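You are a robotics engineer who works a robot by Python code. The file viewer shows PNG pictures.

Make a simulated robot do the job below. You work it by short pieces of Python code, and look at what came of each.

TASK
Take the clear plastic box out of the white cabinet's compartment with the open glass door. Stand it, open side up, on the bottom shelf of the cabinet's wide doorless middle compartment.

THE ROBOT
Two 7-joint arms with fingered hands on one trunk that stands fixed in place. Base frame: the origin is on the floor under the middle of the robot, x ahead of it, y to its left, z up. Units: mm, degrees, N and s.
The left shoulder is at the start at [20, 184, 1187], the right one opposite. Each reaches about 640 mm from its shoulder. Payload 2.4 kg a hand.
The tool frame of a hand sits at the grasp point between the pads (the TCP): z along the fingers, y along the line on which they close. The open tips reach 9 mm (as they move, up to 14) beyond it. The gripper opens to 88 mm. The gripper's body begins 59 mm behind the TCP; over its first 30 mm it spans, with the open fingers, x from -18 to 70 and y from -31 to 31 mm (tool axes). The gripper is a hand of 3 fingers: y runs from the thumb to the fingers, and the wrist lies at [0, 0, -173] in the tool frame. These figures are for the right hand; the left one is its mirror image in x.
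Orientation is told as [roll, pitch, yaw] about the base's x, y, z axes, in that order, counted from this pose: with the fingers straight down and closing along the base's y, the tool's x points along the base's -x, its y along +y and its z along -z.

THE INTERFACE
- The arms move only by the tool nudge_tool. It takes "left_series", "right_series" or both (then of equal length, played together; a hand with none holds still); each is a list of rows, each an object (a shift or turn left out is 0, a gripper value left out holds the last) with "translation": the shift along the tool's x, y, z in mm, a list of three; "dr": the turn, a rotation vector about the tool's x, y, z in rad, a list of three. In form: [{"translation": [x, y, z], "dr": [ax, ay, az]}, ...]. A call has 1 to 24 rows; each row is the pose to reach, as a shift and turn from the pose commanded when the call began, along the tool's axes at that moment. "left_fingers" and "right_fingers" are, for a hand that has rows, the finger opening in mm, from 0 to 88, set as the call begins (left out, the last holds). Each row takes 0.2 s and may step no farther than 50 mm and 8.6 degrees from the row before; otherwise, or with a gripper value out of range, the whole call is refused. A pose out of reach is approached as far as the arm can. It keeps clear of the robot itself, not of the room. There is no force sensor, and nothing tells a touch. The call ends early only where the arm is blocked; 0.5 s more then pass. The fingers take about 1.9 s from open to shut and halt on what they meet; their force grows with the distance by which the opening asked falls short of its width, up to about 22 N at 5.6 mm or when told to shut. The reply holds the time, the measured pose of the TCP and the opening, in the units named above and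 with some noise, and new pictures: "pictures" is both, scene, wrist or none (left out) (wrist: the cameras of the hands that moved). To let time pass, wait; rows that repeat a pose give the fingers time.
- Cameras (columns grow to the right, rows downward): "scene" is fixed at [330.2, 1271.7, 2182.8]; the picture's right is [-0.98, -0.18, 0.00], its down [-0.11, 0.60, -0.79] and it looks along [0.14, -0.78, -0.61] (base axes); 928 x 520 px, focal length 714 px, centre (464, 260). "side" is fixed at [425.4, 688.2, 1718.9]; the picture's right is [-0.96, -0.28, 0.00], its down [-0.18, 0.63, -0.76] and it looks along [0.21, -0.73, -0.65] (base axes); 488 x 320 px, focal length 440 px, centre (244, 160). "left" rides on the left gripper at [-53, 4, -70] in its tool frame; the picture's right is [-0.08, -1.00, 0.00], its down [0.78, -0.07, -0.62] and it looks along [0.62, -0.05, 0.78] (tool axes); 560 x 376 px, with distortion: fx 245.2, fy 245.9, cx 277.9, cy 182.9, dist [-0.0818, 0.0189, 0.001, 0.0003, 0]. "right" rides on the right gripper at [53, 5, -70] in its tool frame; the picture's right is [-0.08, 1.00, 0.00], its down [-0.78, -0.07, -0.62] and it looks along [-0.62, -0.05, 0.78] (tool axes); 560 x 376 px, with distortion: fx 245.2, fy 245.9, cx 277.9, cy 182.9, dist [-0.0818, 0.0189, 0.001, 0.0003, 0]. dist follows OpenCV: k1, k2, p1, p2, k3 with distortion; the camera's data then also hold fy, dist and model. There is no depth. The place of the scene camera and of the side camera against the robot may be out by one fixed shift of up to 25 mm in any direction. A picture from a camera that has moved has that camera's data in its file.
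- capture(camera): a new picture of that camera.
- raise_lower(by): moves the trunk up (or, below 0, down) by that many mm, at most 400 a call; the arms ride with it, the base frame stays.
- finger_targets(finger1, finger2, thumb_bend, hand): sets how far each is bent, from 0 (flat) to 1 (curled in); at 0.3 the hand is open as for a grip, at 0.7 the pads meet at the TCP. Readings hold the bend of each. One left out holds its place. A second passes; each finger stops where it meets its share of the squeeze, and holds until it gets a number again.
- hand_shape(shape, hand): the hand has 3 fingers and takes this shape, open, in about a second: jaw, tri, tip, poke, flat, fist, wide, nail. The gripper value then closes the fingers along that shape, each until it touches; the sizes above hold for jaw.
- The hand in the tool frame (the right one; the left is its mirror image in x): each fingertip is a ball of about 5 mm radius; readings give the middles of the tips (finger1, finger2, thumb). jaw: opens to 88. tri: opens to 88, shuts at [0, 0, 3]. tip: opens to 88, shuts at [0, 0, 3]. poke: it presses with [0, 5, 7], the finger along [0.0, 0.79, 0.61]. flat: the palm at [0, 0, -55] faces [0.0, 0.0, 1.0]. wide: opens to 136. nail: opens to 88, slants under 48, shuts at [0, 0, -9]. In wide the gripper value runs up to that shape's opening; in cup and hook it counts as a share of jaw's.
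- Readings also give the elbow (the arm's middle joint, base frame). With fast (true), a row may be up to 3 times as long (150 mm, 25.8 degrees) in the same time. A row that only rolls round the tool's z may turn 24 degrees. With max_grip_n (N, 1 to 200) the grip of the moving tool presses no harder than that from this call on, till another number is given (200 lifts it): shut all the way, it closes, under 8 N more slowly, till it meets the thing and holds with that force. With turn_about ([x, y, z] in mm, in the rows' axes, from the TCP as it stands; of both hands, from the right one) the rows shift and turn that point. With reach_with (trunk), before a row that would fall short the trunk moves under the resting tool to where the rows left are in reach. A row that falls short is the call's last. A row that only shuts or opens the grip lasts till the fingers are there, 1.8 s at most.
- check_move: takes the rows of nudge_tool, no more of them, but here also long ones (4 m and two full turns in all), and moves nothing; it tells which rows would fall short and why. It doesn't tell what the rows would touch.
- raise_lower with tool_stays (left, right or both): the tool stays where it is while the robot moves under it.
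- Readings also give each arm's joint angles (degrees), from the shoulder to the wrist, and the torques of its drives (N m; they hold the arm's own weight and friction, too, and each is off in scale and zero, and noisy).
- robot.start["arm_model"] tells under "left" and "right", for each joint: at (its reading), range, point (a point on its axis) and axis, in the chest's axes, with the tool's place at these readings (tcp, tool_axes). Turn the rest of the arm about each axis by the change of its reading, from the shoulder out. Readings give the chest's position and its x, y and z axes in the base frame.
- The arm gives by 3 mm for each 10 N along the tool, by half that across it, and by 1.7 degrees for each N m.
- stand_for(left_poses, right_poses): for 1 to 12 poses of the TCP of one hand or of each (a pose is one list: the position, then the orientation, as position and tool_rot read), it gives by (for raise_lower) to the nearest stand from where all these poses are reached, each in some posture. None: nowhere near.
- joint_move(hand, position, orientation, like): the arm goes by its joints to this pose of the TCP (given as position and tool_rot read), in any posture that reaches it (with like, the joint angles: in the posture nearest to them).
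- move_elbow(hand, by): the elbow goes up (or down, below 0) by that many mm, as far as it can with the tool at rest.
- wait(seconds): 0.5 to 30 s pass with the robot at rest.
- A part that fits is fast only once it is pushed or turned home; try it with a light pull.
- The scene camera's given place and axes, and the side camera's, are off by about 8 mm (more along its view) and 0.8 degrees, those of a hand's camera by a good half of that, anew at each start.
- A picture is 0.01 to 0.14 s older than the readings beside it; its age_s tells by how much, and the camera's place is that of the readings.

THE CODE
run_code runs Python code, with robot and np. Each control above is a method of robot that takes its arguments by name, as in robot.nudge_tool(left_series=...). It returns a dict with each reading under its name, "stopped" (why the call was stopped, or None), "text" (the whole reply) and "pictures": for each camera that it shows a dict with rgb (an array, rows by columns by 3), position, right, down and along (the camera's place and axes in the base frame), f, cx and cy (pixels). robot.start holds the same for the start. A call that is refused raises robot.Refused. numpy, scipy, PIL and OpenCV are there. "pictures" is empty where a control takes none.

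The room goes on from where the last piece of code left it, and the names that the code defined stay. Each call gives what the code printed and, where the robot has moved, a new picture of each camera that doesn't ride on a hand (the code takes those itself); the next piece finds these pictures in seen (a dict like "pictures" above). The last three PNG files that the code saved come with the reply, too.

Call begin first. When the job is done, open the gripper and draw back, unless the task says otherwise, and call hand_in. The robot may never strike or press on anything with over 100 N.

Request:
begin()

```text
The code runs in /workdir/runs/start0.
t: 0.0
left_position: [270.3, -46.2, 1236.2]
left_tool_rot: [-0.3, 0.0, 0.0]
left_grip_width: 88.0
left_shape: jaw
left_bend: [0.3, 0.3, 0.3]
left_fingertips: [[-8.4, 49.9, 2.9], [8.3, 48.0, 3.7], [0.0, -49.4, 3.2]]
left_joint angles: [131.2, -1.0, 90.6, 69.8, 129.5, 102.7, -14.3]
left_joint torques: [5.68, 1.89, 0.96, -1.5, 0.03, -0.03, -0.02]
left_elbow: [199.4, 155.5, 1346.4]
right_position: [85.1, -378.4, 1187.6]
right_tool_rot: [0.2, 0.0, 0.0]
right_grip_width: 88.2
right_shape: jaw
right_bend: [0.3, 0.3, 0.3]
right_fingertips: [[7.6, 49.8, 4.3], [-7.9, 49.0, 4.0], [-0.3, -50.8, 2.7]]
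right_joint angles: [132.3, -5.6, -111.8, 121.7, 41.4, -86.2, 147.1]
right_joint torques: [3.23, -1.2, -1.97, -1.59, 0.0, 0.02, -0.01]
right_elbow: [189.5, -185.8, 1355.8]
trunk travel left (down, up): [-400.0, 430.0]
chest position: [-0.3, 0.6, 1186.6]
chest axes: [[1.0, 0.0002, -0.0002], [-0.0002, 1.0, 0.0001], [0.0002, -0.0001, 1.0]]
at 0 s; pictures: scene, side
```

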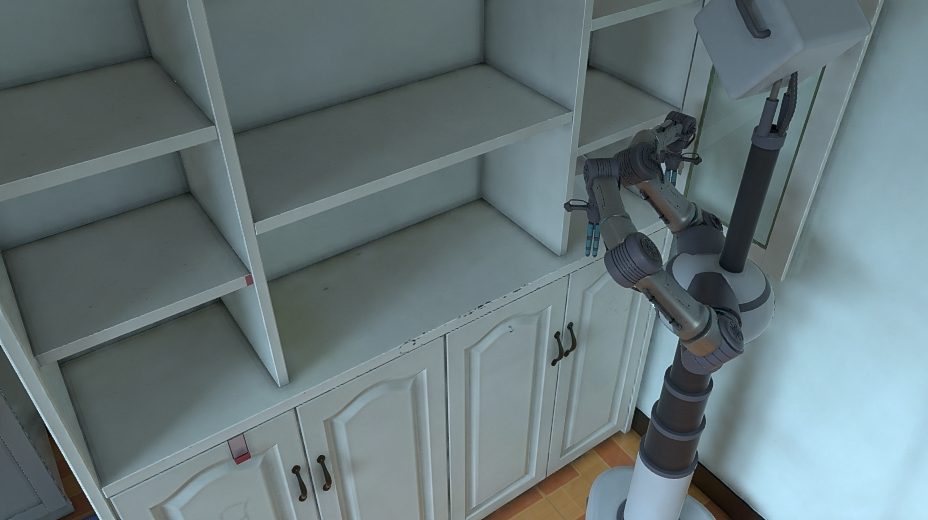

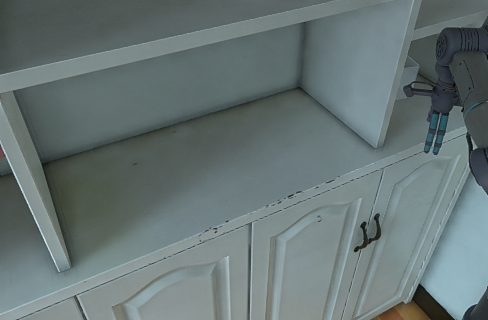

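```python
from PIL import Image
import json
print(robot.start.keys())
print(json.dumps(robot.start['arm_model'],default=lambda o:np.array(o).tolist()))
def save(p,name,s=1,crop=None):
    im=Image.fromarray(np.asarray(p['rgb']).astype(np.uint8))
    if crop: im=im.crop(crop)
    if s!=1: im=im.resize((int(im.width*s),int(im.height*s)),Image.LANCZOS)
    im.save(name)
P={}
for c in ['left','right','side','scene']:
    r=robot.capture(camera=c); P[c]=r['pictures'][c]
    print(c,{k:v for k,v in P[c].items() if k!='rgb'})
save(P['left'],'l.png',2);save(P['right'],'r.png',2);save(P['scene'],'s.png',3,(520,0,900,330))
```

```text
dict_keys(['stopped', 'text', 't', 'left_position', 'left_tool_rot', 'left_grip_width', 'left_shape', 'left_bend', 'left_fingertips', 'left_joint angles', 'left_joint torques', 'left_elbow', 'right_position', 'right_tool_rot', 'right_grip_width', 'right_shape', 'right_bend', 'right_fingertips', 'right_joint angles', 'right_joint torques', 'right_elbow', 'trunk travel left (down, up)', 'chest position', 'chest axes', 'pictures', 'arm_model'])
{"left": {"at": [131.17, -0.98, 90.58, 69.83, 129.46, 102.72, -14.33], "range": [[-66.0, 170.0], [-23.0, 147.0], [-147.0, 147.0], [2.0, 144.0], [-164.0, 164.0], [-115.0, 115.0], [-172.0, 172.0]], "point": [[19.7, 123.3, 0.2], [19.7, 184.4, 0.2], [73.7, 183.2, 47.5], [199.2, 154.2, 157.6], [235.0, 96.1, 189.6], [271.2, -45.7, 223.2], [271.2, -45.9, 168.2]], "axis": [[0.0, -1.0, 0.0001], [-0.6585, 0.0001, 0.7526], [-0.7525, 0.017, -0.6584], [0.6583, -0.0101, -0.7527], [-0.2412, 0.9443, -0.2237], [0.9689, 0.2474, -0.0003], [-0.0006, 0.0035, 1.0]], "slides": [false, false, false, false, false, false, false], "tcp": [271.3, -46.3, 50.1], "tool_axes": [[-1.0, 0.0001, -0.0006], [0.0001, 1.0, -0.0035], [0.0006, -0.0035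, -1.0]]}, "right": {"at": [132.33, -5.64, -111.8, 121.72, 41.45, -86.19, 147.05], "range": [[-66.0, 170.0], [-23.0, 147.0], [-147.0, 147.0], [2.0, 144.0], [-164.0, 164.0], [-115.0, 115.0], [-172.0, 172.0]], "point": [[19.7, -123.1, 0.2], [19.7, -184.2, 0.3], [72.5, -177.2, 48.4], [190.9, -184.9, 169.4], [166.5, -254.6, 184.2], [85.1, -380.4, 174.3], [85.0, -380.3, 119.3]], "axis": [[0.0, -1.0, 0.0001], [0.6735, -0.0001, -0.7392], [0.7356, 0.0983, 0.6703], [0.6523, -0.3697, -0.6617], [-0.5422, -0.8376, -0.0666], [-0.8395, 0.5433, 0.0016], [-0.0013, 0.0009, -1.0]], "slides": [false, false, false, false, false, false, false], "tcp": [84.8, -380.2, 1.2], "tool_axes": [[-1.0, -0.0006, 0.0013], [-0.0006, 1.0, 0.0009], [-0.0013, 0.0009, -1.0]]}}
left {'position': array([ 325.9,  -42. , 1306.3]), 'right': array([ 0.0855, -0.9963,  0.0043]), 'down': array([-0.7805, -0.0644,  0.6219]), 'along': array([-0.6193, -0.0565, -0.7831]), 'f': 245.2, 'cx': 277.9, 'cy': 182.9, 'fy': 245.9, 'dist': array([-0.0818,  0.0189,  0.001 ,  0.0003,  0.    ]), 'model': 'radial', 'age_s': 0.02}
right {'position': array([  33.1, -375.9, 1256.7]), 'right': array([8.450e-02, 9.965e-01, 6.000e-04]), 'down': array([ 0.7812, -0.0666,  0.6207]), 'along': array([ 0.6185, -0.0519, -0.7841]), 'f': 245.2, 'cx': 277.9, 'cy': 182.9, 'fy': 245.9, 'dist': array([-0.0818,  0.0189,  0.001 ,  0.0003,  0.    ]), 'model': 'radial', 'age_s': 0.02}
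side {'position': array([ 425.4,  688.2, 1718.9]), 'right': array([-0.9598, -0.2806,  0.    ]), 'down': array([-0.1836,  0.6279, -0.7563]), 'along': array([ 0.2122, -0.7259, -0.6542]), 'f': 439.6, 'cx': 244.0, 'cy': 160.0, 'age_s': 0.031}
scene {'position': array([ 330.2, 1271.7, 2182.8]), 'right': array([-0.9843, -0.1763,  0.    ]), 'down': array([-0.1081,  0.6037, -0.7899]), 'along': array([ 0.1393, -0.7775, -0.6133]), 'f': 714.3, 'cx': 464.0, 'cy': 260.0, 'age_s': 0.028}
at 0 s; pictures: l.png, r.png, s.png
```

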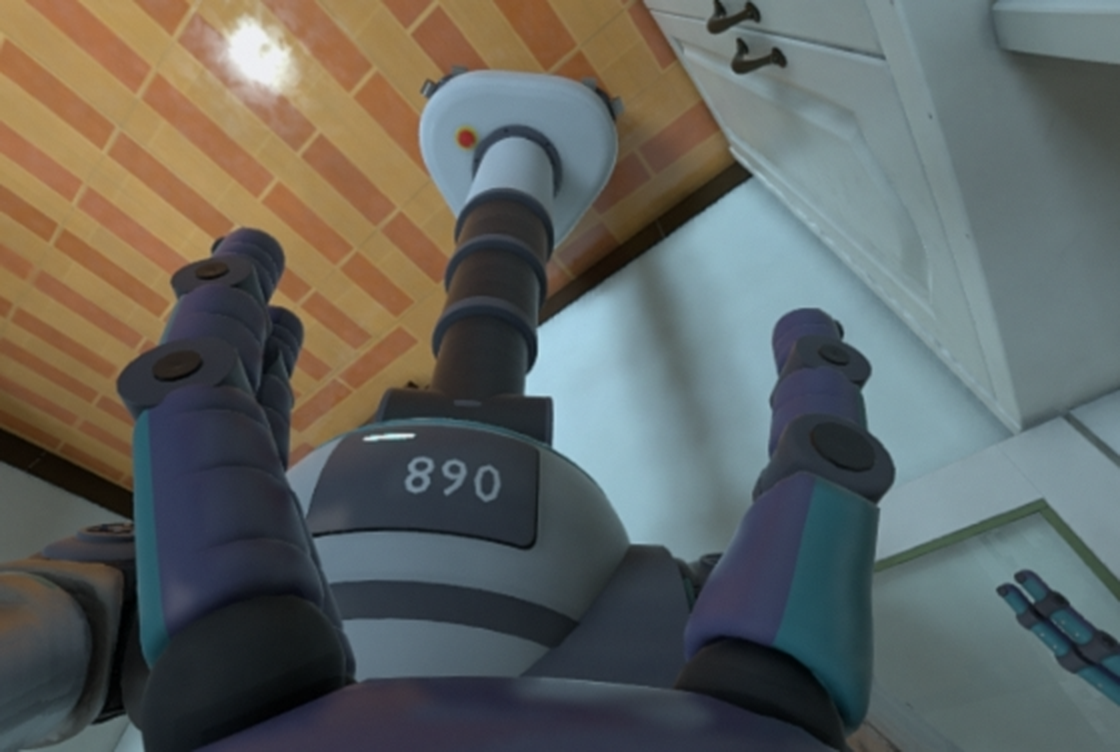

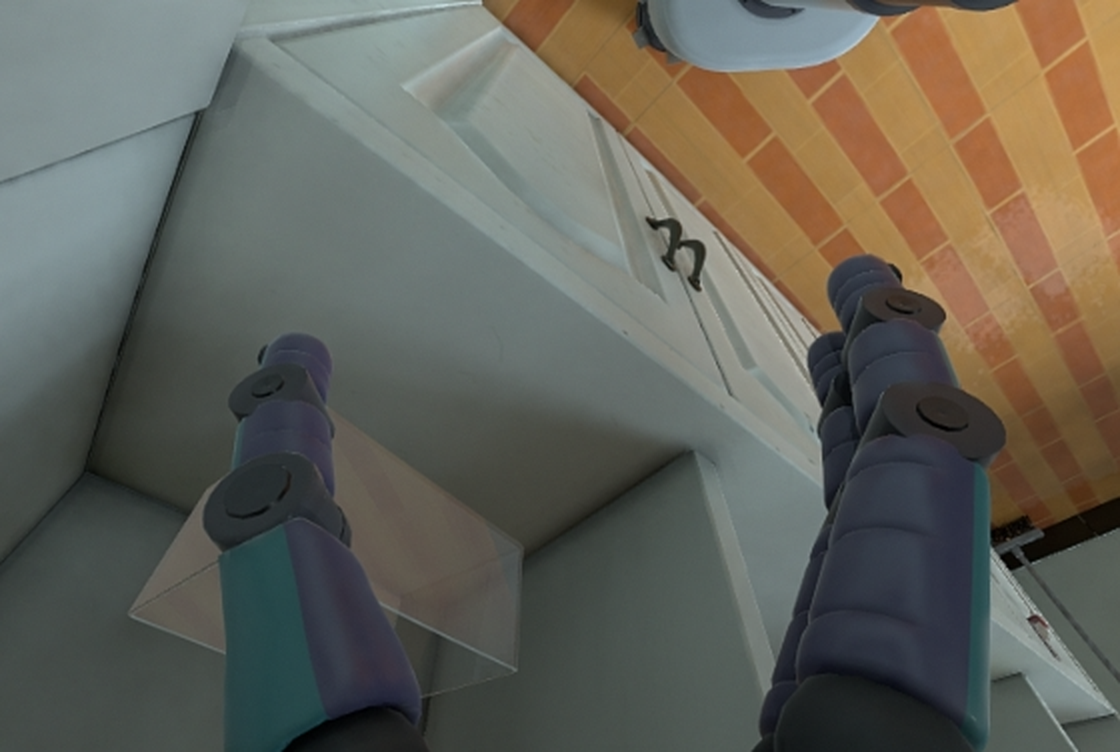

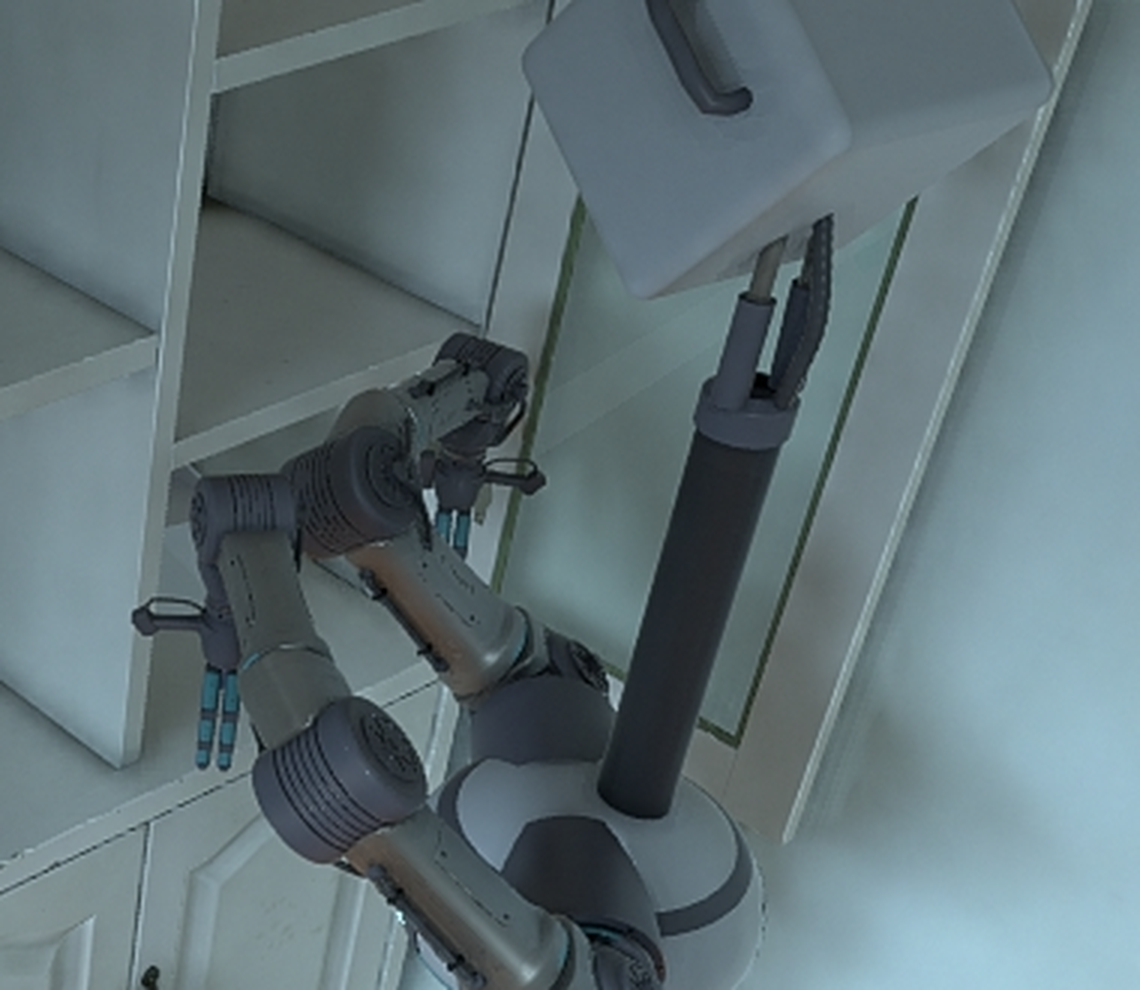

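```python
import cv2
from scipy.spatial.transform import Rotation as Rot
np.set_printoptions(precision=1,suppress=True)
def ray(p,u,v):
    if 'dist' in p and p['dist'] is not None:
        K=np.array([[p['f'],0,p['cx']],[0,p['fy'],p['cy']],[0,0,1.]])
        x,y=cv2.undistortPointsIter(np.array([[[u,v]]],float),K,np.array(p['dist'],float),None,None,(3,100,1e-9))[0,0]
    else: x,y=(u-p['cx'])/p['f'],(v-p['cy'])/p['f']
    d=np.array(p['along'])+x*np.array(p['right'])+y*np.array(p['down'])
    return np.array(p['position'],float),d/np.linalg.norm(d)
def proj(p,X):
    X=np.atleast_2d(np.array(X,float))-p['position']
    c=np.stack([X@p['right'],X@p['down'],X@p['along']],1)
    if 'dist' in p and p['dist'] is not None:
        K=np.array([[p['f'],0,p['cx']],[0,p['fy'],p['cy']],[0,0,1.]])
        return cv2.projectPoints(c,np.zeros(3),np.zeros(3),K,np.array(p['dist'],float))[0][:,0]
    return np.stack([p['cx']+p['f']*c[:,0]/c[:,2],p['cy']+p['f']*c[:,1]/c[:,2]],1)
def tri(*obs):
    A=np.zeros((3,3));b=np.zeros(3);R=[]
    for p,u,v in obs:
        o,d=ray(p,u,v);M=np.eye(3)-np.outer(d,d);A+=M;b+=M@o;R.append((o,M))
    X=np.linalg.solve(A,b)
    return X,[round(float(np.linalg.norm(M@(X-o))),1) for o,M in R]
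def onz(p,u,v,z):
    o,d=ray(p,u,v);return o+d*(z-o[2])/d[2]
S,D,R0,L0=P['scene'],P['side'],P['right'],P['left']
print('A',tri((S,563,255),(D,379,148),(R0,352,228)))
print('A2',tri((S,563,255),(D,379,148)))
print('B',tri((S,280,386),(D,60,272)))
print('C',tri((S,482,198),(D,299,87)))
print('handle',tri((S,570,325),(D,378,216),(R0,326,111)))
print('door gap top',tri((S,444,335),(D,250,224)))
print('door gap top2',tri((S,569,274),(D,383,169),(R0,363,196)))
save(D,'d.png',3)
save(S,'s.png',2)
```

```text
A (array([ 337.2, -281.7,  996. ]), [12.5, 14.5, 2.5])
A2 (array([ 338.2, -241. , 1025.7]), [13.4, 13.4])
B (array([ 898.7,  315. , 1023.9]), [7.2, 7.2])
C (array([  705.6, -1272.3,   521.5]), [2.4, 2.4])
handle (array([ 280.2, -291.6,  725.7]), [24.6, 11.0, 24.6])
door gap top (array([ 567.3,  175.2, 1105.4]), [3.5, 3.5])
door gap top2 (array([ 315.1, -255.6,  950.3]), [15.1, 15.1, 0.4])
at 0 s; pictures: d.png, s.png
```

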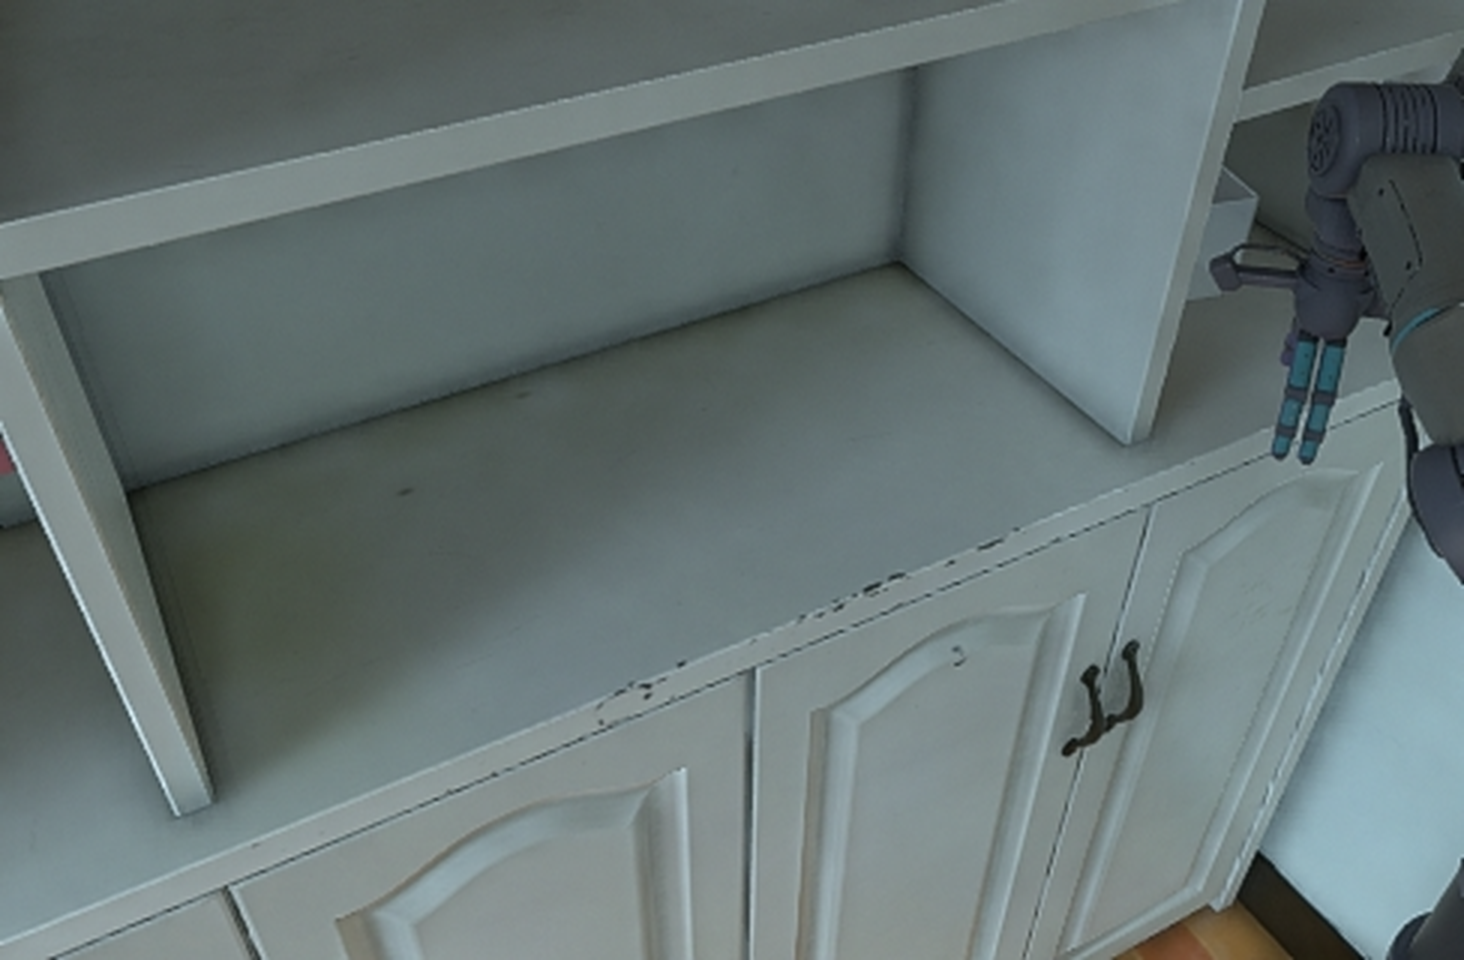

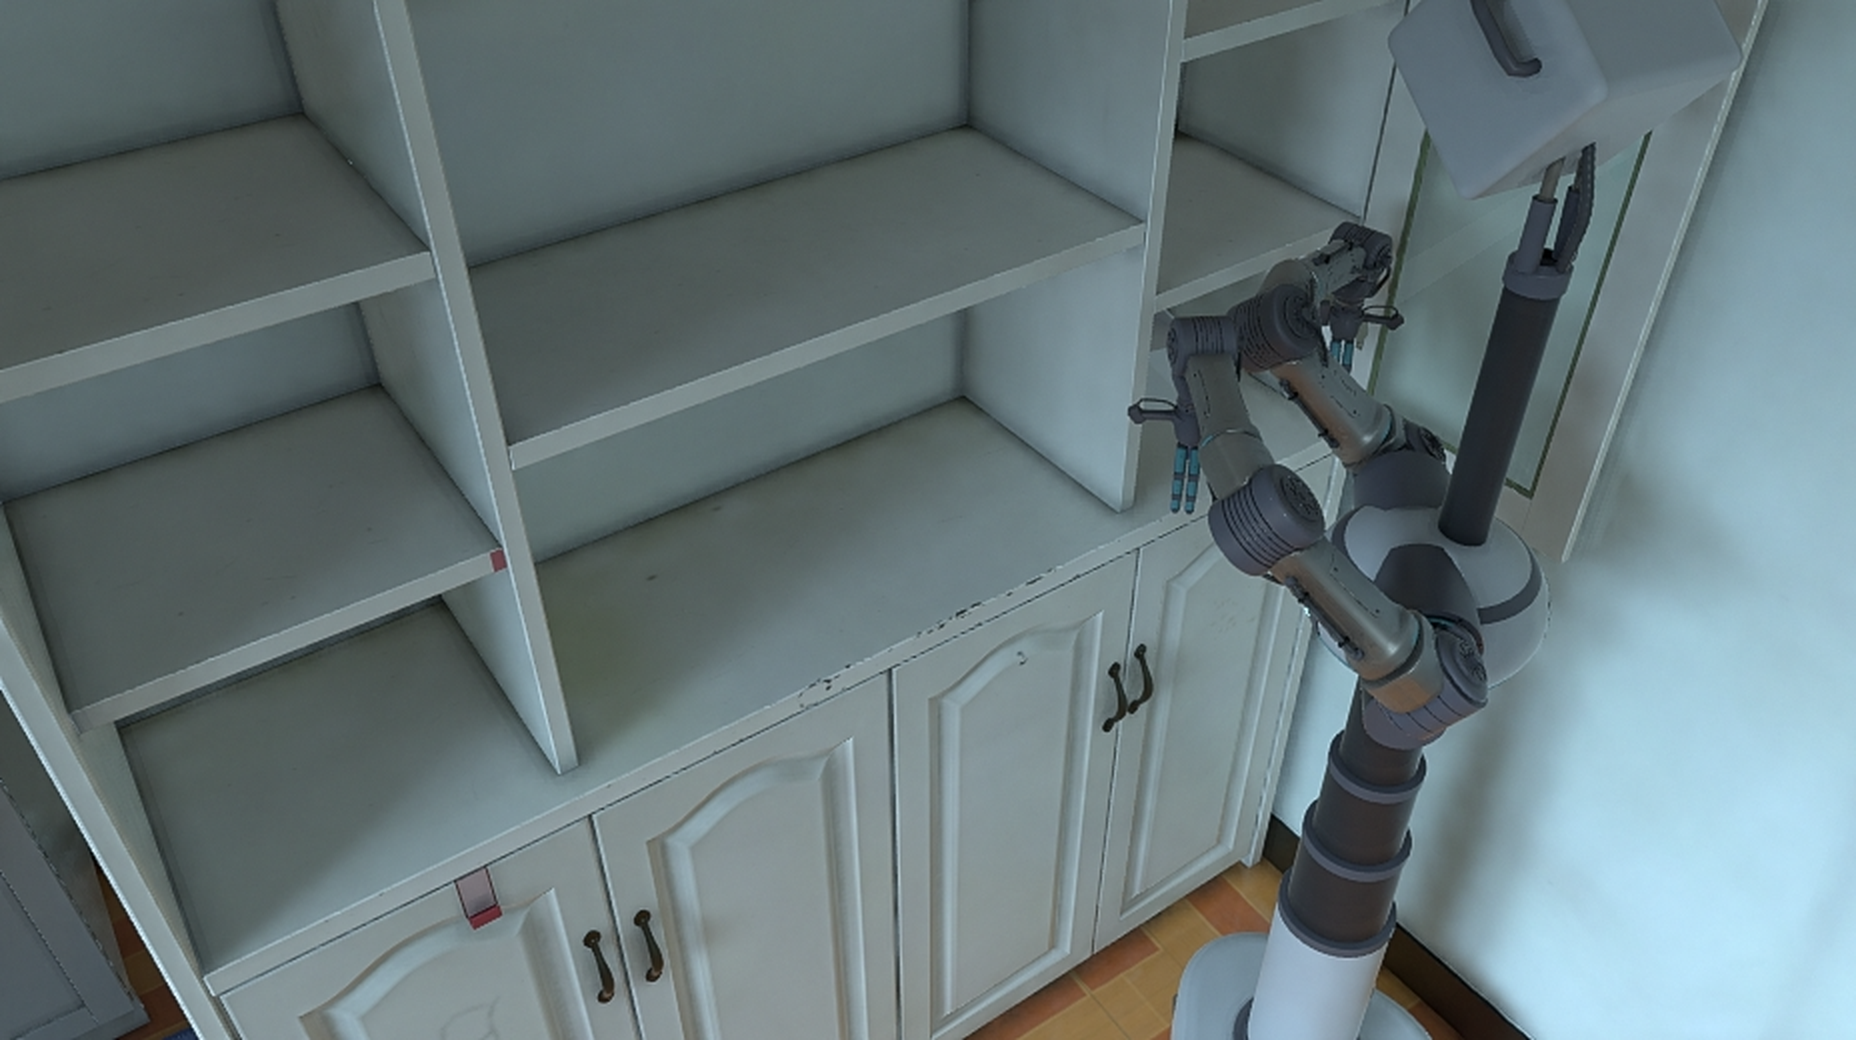

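```python
for z in (960,990):
  print(z)
  for n,p,u,v in [('R div front',R0,697/2,452/2),('R div front2',R0,714/2,463/2),('R back right',R0,87/2,471/2),('R side front',R0,197/2,112/2),('R front edge',R0,240/2,48/2),('R front edge2',R0,815/2,480/2),('R box bl',R0,523/2,547/2),('R box front edge',R0,332/2,408/2),
    ('S A',S,1121/2,512/2),('S B',S,578/2,766/2),('S C',S,963/2,396/2),('S edge',S,207/2,978/2),('S edge',S,1130/2,535/2),('D A',D,1128/3,444/3),('D B',D,213/3,802/3),('D C',D,898/3,261/3),('D back left',D,130/3,492/3),('D box br',D,1245/3,285/3),('L',L0,1020/2,430/2)]:
    print(n,onz(p,u,v,z))
```

```text
960
R div front [ 376.8 -276.6  960. ]
R div front2 [ 393.7 -259.1  960. ]
R back right [ 360.7 -878.3  960. ]
R side front [  65.5 -584.4  960. ]
R front edge [  38.3 -544.8  960. ]
R front edge2 [ 429.7 -155.4  960. ]
R box bl [ 517.8 -453.2  960. ]
R box front edge [ 296.1 -587.4  960. ]
S A [ 344.1 -344.4  960. ]
S B [920.7 243.  960. ]
S C [ 609.8 -600.9  960. ]
S edge [1178.9  573.2  960. ]
S edge [ 328.2 -294.4  960. ]
D A [ 340.4 -302.8  960. ]
D B [918.5 270.1 960. ]
D C [ 600.4 -554.3  960. ]
D back left [1170.     8.5  960. ]
D box br [ 237.9 -610.1  960. ]
L [   5.5 -578.1  960. ]
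990
R div front [ 342.1 -286.6  990. ]
R div front2 [ 357.2 -270.9  990. ]
R back right [ 327.6 -827.5  990. ]
R side front [  62.2 -563.3  990. ]
R front edge [  37.8 -527.8  990. ]
R front edge2 [ 389.6 -177.7  990. ]
R box bl [ 468.8 -445.4  990. ]
R box front edge [ 269.5 -566.   990. ]
S A [ 343.8 -304.7  990. ]
S B [906.2 268.3 990. ]
S C [ 603. -555.  990.]
S edge [1158.   590.4  990. ]
S edge [ 328.3 -255.9  990. ]
D A [ 343.7 -263.6  990. ]
D B [899.  286.6 990. ]
D C [ 593.5 -505.2  990. ]
D back left [1140.6   35.4  990. ]
D box br [ 245.3 -558.8  990. ]
L [  33.3 -531.7  990. ]
at 0 s; pictures: none, as the robot has not moved
```

```python
U=np.array([1,1,0])/2**.5; N=np.array([1,-1,0])/2**.5; Z=np.array([0,0,1.])
def cab(p): p=np.array(p,float); return np.stack([p@U,p@N,p@Z],-1)
def base(c): c=np.array(c,float); return c[...,0:1]*U+c[...,1:2]*N+c[...,2:3]*Z
def onplane(p,u,v,nrm,d):
    o,r=ray(p,u,v);return o+r*(d-o@nrm)/(r@nrm)
for n,u,v in [('div bottom',1121,512),('mid shelf top R',1143,222),('mid shelf bot R',1143,244),('mid shelf top L',510,447),('mid shelf bot L',513,469),('right shelf1 top',1157,293),('right shelf1 bot',1157,310),('right shelf2 top',1184,42),('right shelf2 bot',1183,62),('hinge',1364,218),('hinge',1405,5)]:
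    print(n,cab(onplane(S,u/2,v/2,N,458)))
print('door corner',cab(onz(S,1566/2,560/2,995)))
print('door bottom R',cab(onz(R0,197/2,112/2,995)),cab(onz(R0,207/2,105/2,995)),cab(onz(R0,248/2,1,995)),cab(onz(R0,0,182/2,995)))
print('door bottom L',cab(onz(L0,1020/2,430/2,995)),cab(onz(L0,878/2,485/2,995)))

AM=robot.start['arm_model']
def fk(side,q,chest=np.array([0,0,1186.6]),full=False):
    m=AM[side];R=np.eye(3);t=np.zeros(3);pts=[];axs=[]
    for i in range(7):
        p=np.array(m['point'][i]);a=np.array(m['axis'][i]);a=a/np.linalg.norm(a)
        pts.append(R@p+t+chest);axs.append(R@a)
        Ri=Rot.from_rotvec(a*np.radians(q[i]-m['at'][i])).as_matrix()
        t=R@(p-Ri@p)+t;R=R@Ri
    tcp=R@np.array(m['tcp'])+t+chest
    T=R@np.array(m['tool_axes']).T
    return (tcp,T,np.array(pts),np.array(axs)) if full else (tcp,T)
R_0=np.diag([-1.,1,-1])
def rpy2R(r): return Rot.from_euler('xyz',r,degrees=True).as_matrix()@R_0
def R2rpy(R): return Rot.from_matrix(R@R_0.T).as_euler('xyz',degrees=True)
st=robot.start
for s in ('left','right'):
    t,T,pts,ax=fk(s,st[s+'_joint angles'],full=True);print(s,t,R2rpy(T));print(cab(pts))
print(fk('right',[0]*7,full=True))
```

```text
div bottom [ 28.2 458.  990.6]
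mid shelf top R [  41.6  458.  1427.4]
mid shelf bot R [  38.   458.  1397.8]
mid shelf top L [ 826.7  458.  1417.4]
mid shelf bot L [ 828.4  458.  1392.7]
right shelf1 top [   5.7  458.  1321.8]
right shelf1 bot [   2.4  458.  1296.9]
right shelf2 top [   6.9  458.  1633.7]
right shelf2 bot [   5.1  458.  1611. ]
hinge [-369.6  458.  1318.5]
hinge [-365.1  458.  1605. ]
door corner [-377.6   42.8  995. ]
door bottom R [-352.3  439.5  995. ] [-349.1  432.9  995. ] [-348.2  377.7  995. ] [-432.5  547.9  995. ]
door bottom L [-343.6  397.3  995. ] [-331.7  258.5  995. ]
left [ 271.1  -46.5 1236.9] [-0.3 -0.   0. ]
[[ 101.1  -73.3 1186.8]
 [ 144.3 -116.5 1186.8]
 [ 181.6  -77.4 1234.1]
 [ 249.8   31.8 1344.3]
 [ 234.    98.2 1376.3]
 [ 159.3  224.  1410. ]
 [ 159.1  224.2 1355. ]]
right [  84.6 -380.2 1187.7] [ 0.1  0.1 -0. ]
[[ -73.1  101.  1186.8]
 [-116.3  144.2 1186.9]
 [ -74.   176.6 1235. ]
 [   4.2  265.9 1355.9]
 [ -62.4  297.9 1370.7]
 [-208.9  329.3 1360.8]
 [-208.9  329.1 1305.8]]
(array([  20. , -184.2,  553.6]), array([[ 0.,  1.,  0.],
       [ 1., -0., -0.],
       [-0.,  0., -1.]]), array([[  19.7, -123.1, 1186.8],
       [  19.8, -184.2, 1186.7],
       [  19.8, -184.3, 1115. ],
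       [  -6.3, -184.3,  947.5],
       [  19.8, -184.2,  876.9],
       [  20. , -184.2,  726.7],
       [  20. , -184.2,  671.7]]), array([[ 0., -1.,  0.],
       [-1., -0., -0.],
       [ 0., -0., -1.],
       [-0.,  1., -0.],
       [ 0., -0., -1.],
       [ 0., -1.,  0.],
       [ 0., -0., -1.]]))
at 0 s; pictures: none, as the robot has not moved
```

```python
last=dict(robot.start)
def upd(r):
    global last
    last={**last,**r}
    return r
def pose(side): return np.array(last[side+'_position'],float),rpy2R(last[side+'_tool_rot'])
def status(side='right'):
    p,R=pose(side)
    print(side,'cab',cab(p),'base',p,'rpy',np.array(last[side+'_tool_rot']),'grip',last[side+'_grip_width'],'q',np.array(last[side+'_joint angles']),'elbow',cab(last[side+'_elbow']),'chest z',last['chest position'][2],'stopped',last.get('stopped'))
def mkrows(side,wps,step=25,ang=5):
    p0,R0_=pose(side);rows=[];pa,Ra=p0,R0_
    for p,R in wps:
        p=np.array(p,float)
        rv=Rot.from_matrix(Ra.T@R).as_rotvec()
        n=max(1,int(np.ceil(max(np.linalg.norm(p-pa)/step,np.degrees(np.linalg.norm(rv))/ang))))
        for i in range(1,n+1):
            pi=pa+(p-pa)*i/n;Ri=Ra@Rot.from_rotvec(rv*i/n).as_matrix()
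            rows.append({'translation':(R0_.T@(pi-p0)).tolist(),'dr':Rot.from_matrix(R0_.T@Ri).as_rotvec().tolist()})
        pa,Ra=p,R
    return rows
def move(side,wps,step=25,ang=5,check=False,**kw):
    rows=mkrows(side,wps,step,ang)
    assert len(rows)<=24,len(rows)
    if check:
        r=robot.check_move(**{side+'_series':rows});print(r['text']);return r
    r=upd(robot.nudge_tool(**{side+'_series':rows},**kw));status(side)
    return r
def cap(c):
    r=robot.capture(camera=c);return r['pictures'][c]
def Rz(a): return Rot.from_euler('z',a,degrees=True).as_matrix()
def Rax(ax,a): return Rot.from_rotvec(np.array(ax)*np.radians(a)).as_matrix()
p,R=pose('right')
move('right',[(base([-150,345,1165]),Rax(U,12)@Rz(-20)@R)],check=True)
print(cab((Rax(U,12)@Rz(-20)@R).T)*100)
```

```text
every row is in reach
right fingertips at the last pose, as now bent (base frame): [[147.0, -303.0, 1167.0], [162.0, -308.0, 1164.0], [120.0, -398.0, 1158.0]]
[[-42.3 -88.7  18.8]
 [ 90.6 -41.3   9.1]
 [  0.3 -20.9 -97.8]]
at 0 s; pictures: scene, side
```

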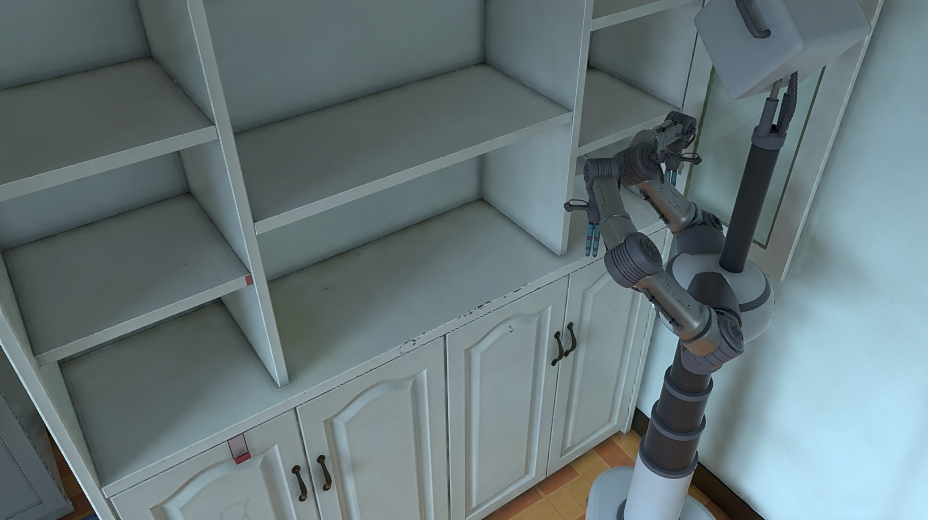

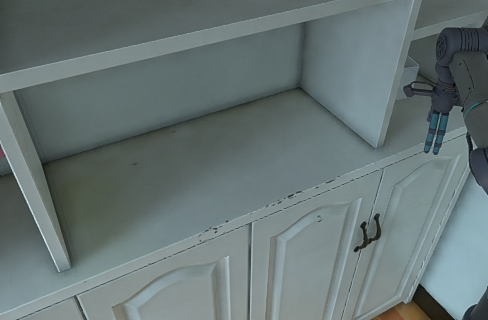

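```python
p,R=pose('right')
R1t=Rax(U,-15)@Rz(-20)@R
r=move('right',[(base([-190,380,1165]),R1t)],step=15,ang=4)
R1=cap('right');save(R1,'r.png',2)
```

```text
right cab [-193.   382.5 1166. ] base [ 134.  -406.9 1166. ] rpy [ -6.3 -13.3 -19.2] grip 88.2 q [ 126.5   -7.1 -108.3  126.9   62.7  -81.8  164.5] elbow [  19.4  275.1 1334.9] chest z 1186.6 stopped None
at 2 s; pictures: scene, side, r.png
```

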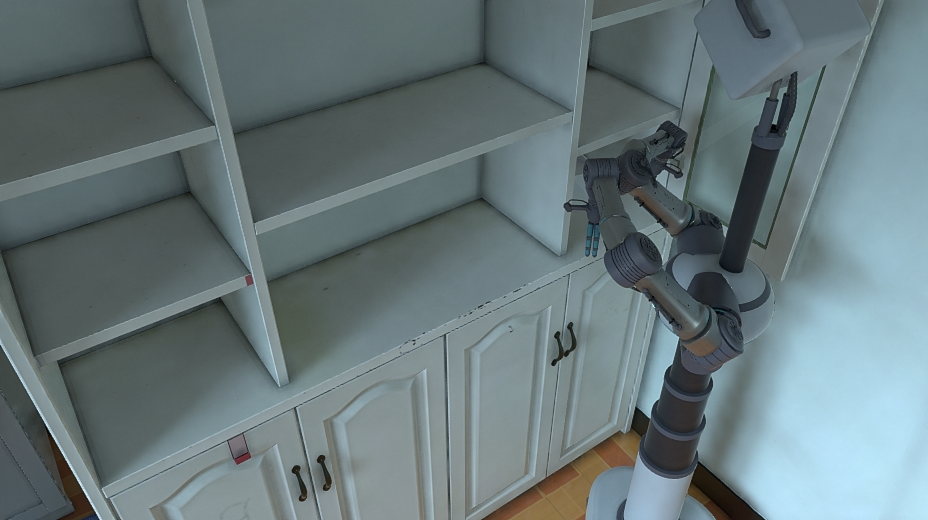

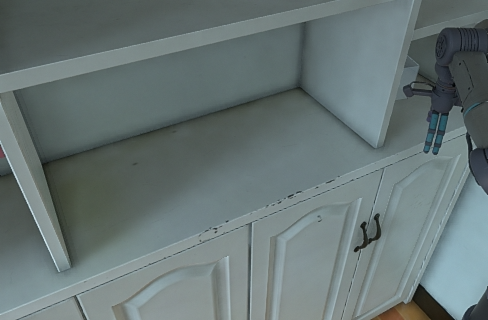

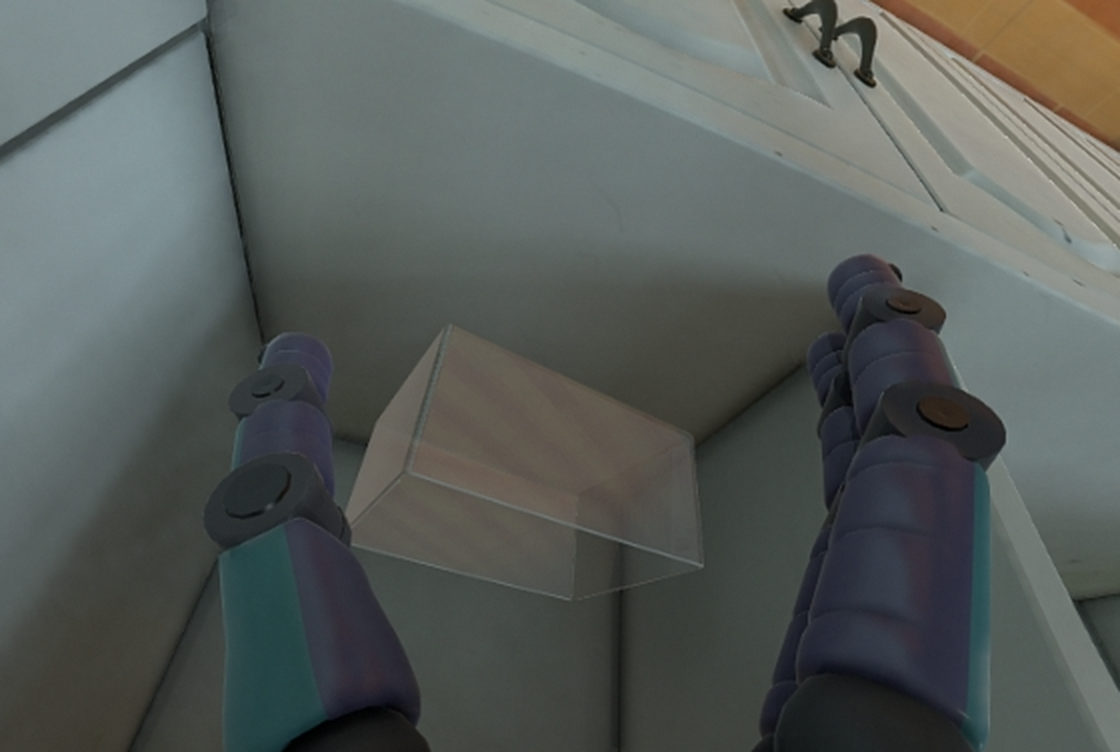

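```python
save(R1,'r1.png',5,(160,150,370,315))
r=move('right',[(base([-120,375,1120]),Rax(U,-22)@Rz(-22)@rpy2R([0,0,0]))],step=15,ang=4,check=True)
```

```text
right hand would fall short: row 5, 6 (row 5: the arm would meet the other arm; short by 7.0 mm and 1.0 degrees; the last pose is in reach with the trunk moved by -50.0 mm; with reach_with the robot looks for a place from which the rows are in reach)
right fingertips at the last pose, as now bent (base frame): [[194.0, -302.0, 1105.0], [208.0, -307.0, 1111.0], [162.0, -394.0, 1124.0]]
at 2 s; pictures: scene, side, r1.png
```

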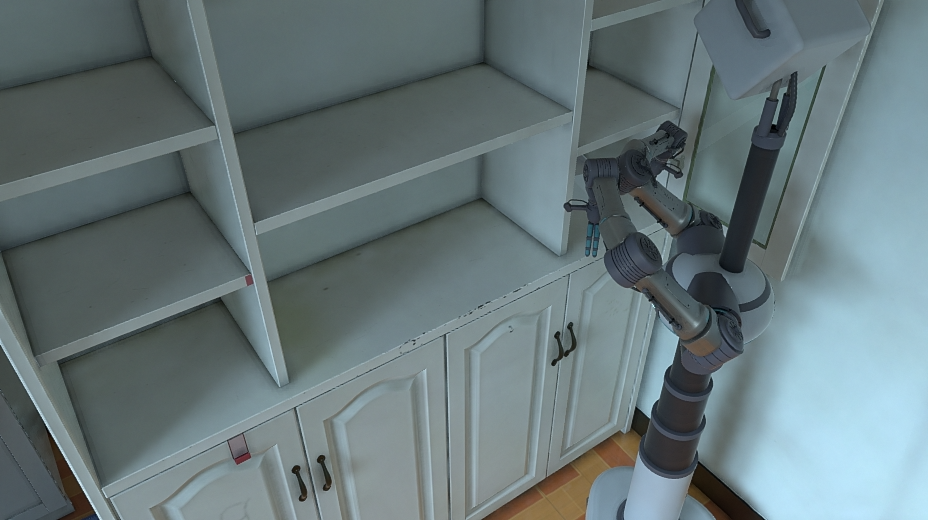

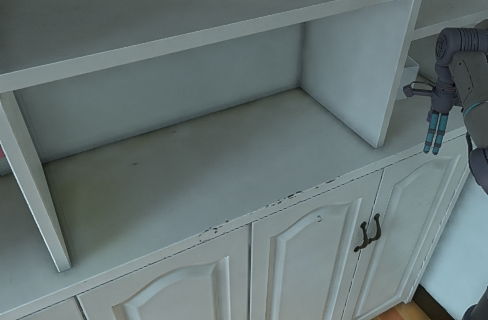

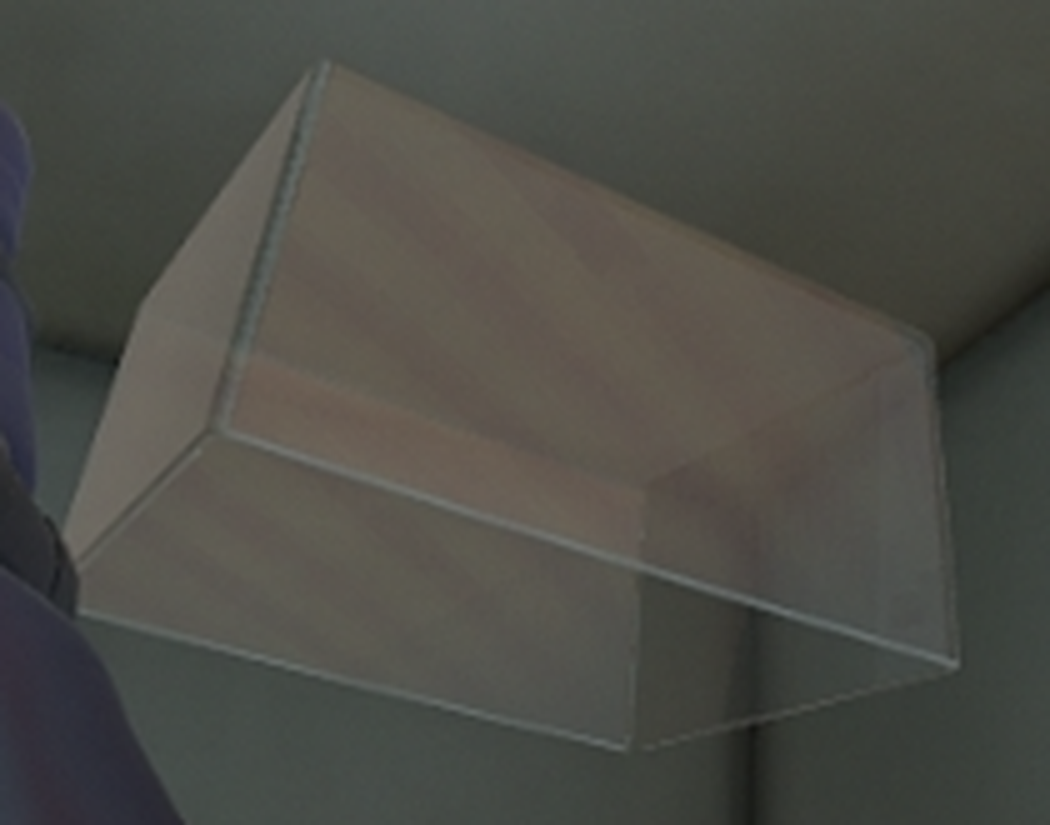

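```python
p,R=pose('left')
move('left',[(np.array([280,300,1200]),R)],step=25,check=True)
r=move('left',[(np.array([280,300,1200]),R)],step=25)
r=move('right',[(base([-120,375,1120]),Rax(U,-22)@Rz(-22)@rpy2R([0,0,0]))],step=15,ang=4,check=True)
```

```text
every row is in reach
left fingertips at the last pose, as now bent (base frame): [[289.0, 349.0, 1198.0], [273.0, 349.0, 1198.0], [281.0, 250.0, 1199.0]]
left cab [ 410.3  -15.8 1200.5] base [ 279.   301.3 1200.5] rpy [-0.3  0.   0. ] grip 88.0 q [145.   65.3  65.2  98.3 116.  112.2 -56.6] elbow [ 347.  -208.5 1280.4] chest z 1186.3 stopped None
right hand would fall short: row 6 (row 6: joint 2, 4 at its end (1 is at the shoulder); short by 8.0 mm and 1.0 degrees; the last pose is in reach with the trunk moved by -50.0 mm; with reach_with the robot looks for a place from which the rows are in reach)
right fingertips at the last pose, as now bent (base frame): [[194.0, -302.0, 1105.0], [209.0, -307.0, 1111.0], [162.0, -394.0, 1123.0]]
at 5 s; pictures: scene, side
```

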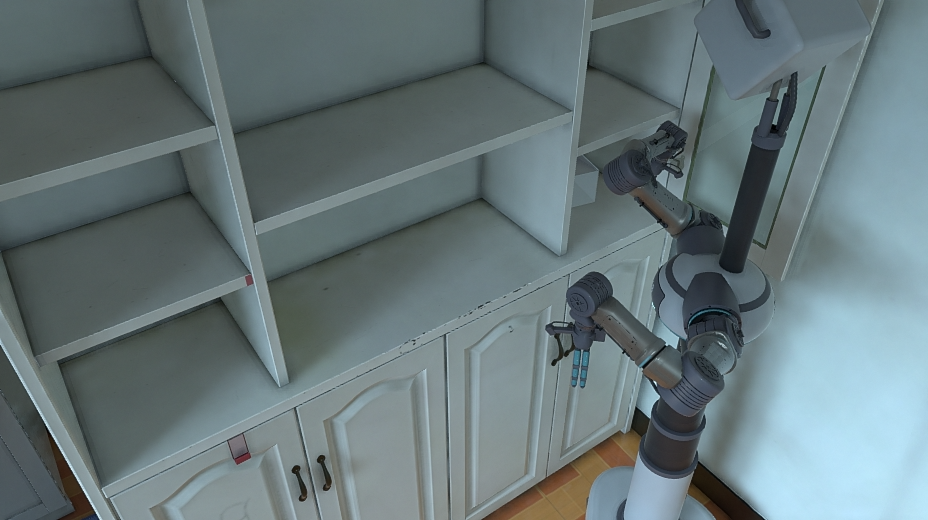

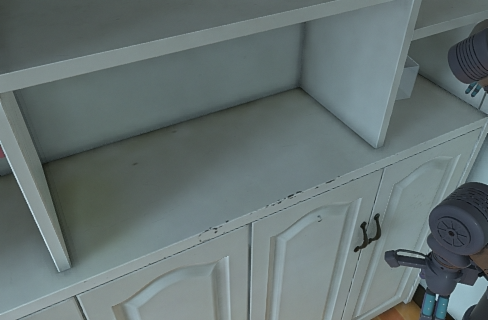

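```python
r=move('right',[(base([-130,410,1135]),Rax(U,-18)@Rz(-22)@rpy2R([0,0,0]))],step=15,ang=4)
R2=cap('right');save(R2,'r.png',2)
S2=cap('scene');D2=cap('side')
save(D2,'d.png',6,(360,20,488,160)); save(S2,'s.png',6,(540,110,700,270))
```

```text
right cab [-129.   410.5 1134.2] base [ 199.1 -381.5 1134.2] rpy [ -7.3 -16.8 -21. ] grip 88.2 q [  94.3  -11.1 -118.6  130.9   85.4 -104.6  172.8] elbow [  65.3  293.  1217.9] chest z 1187.1 stopped None
at 7 s; pictures: scene, side, r.png, d.png, s.png
```

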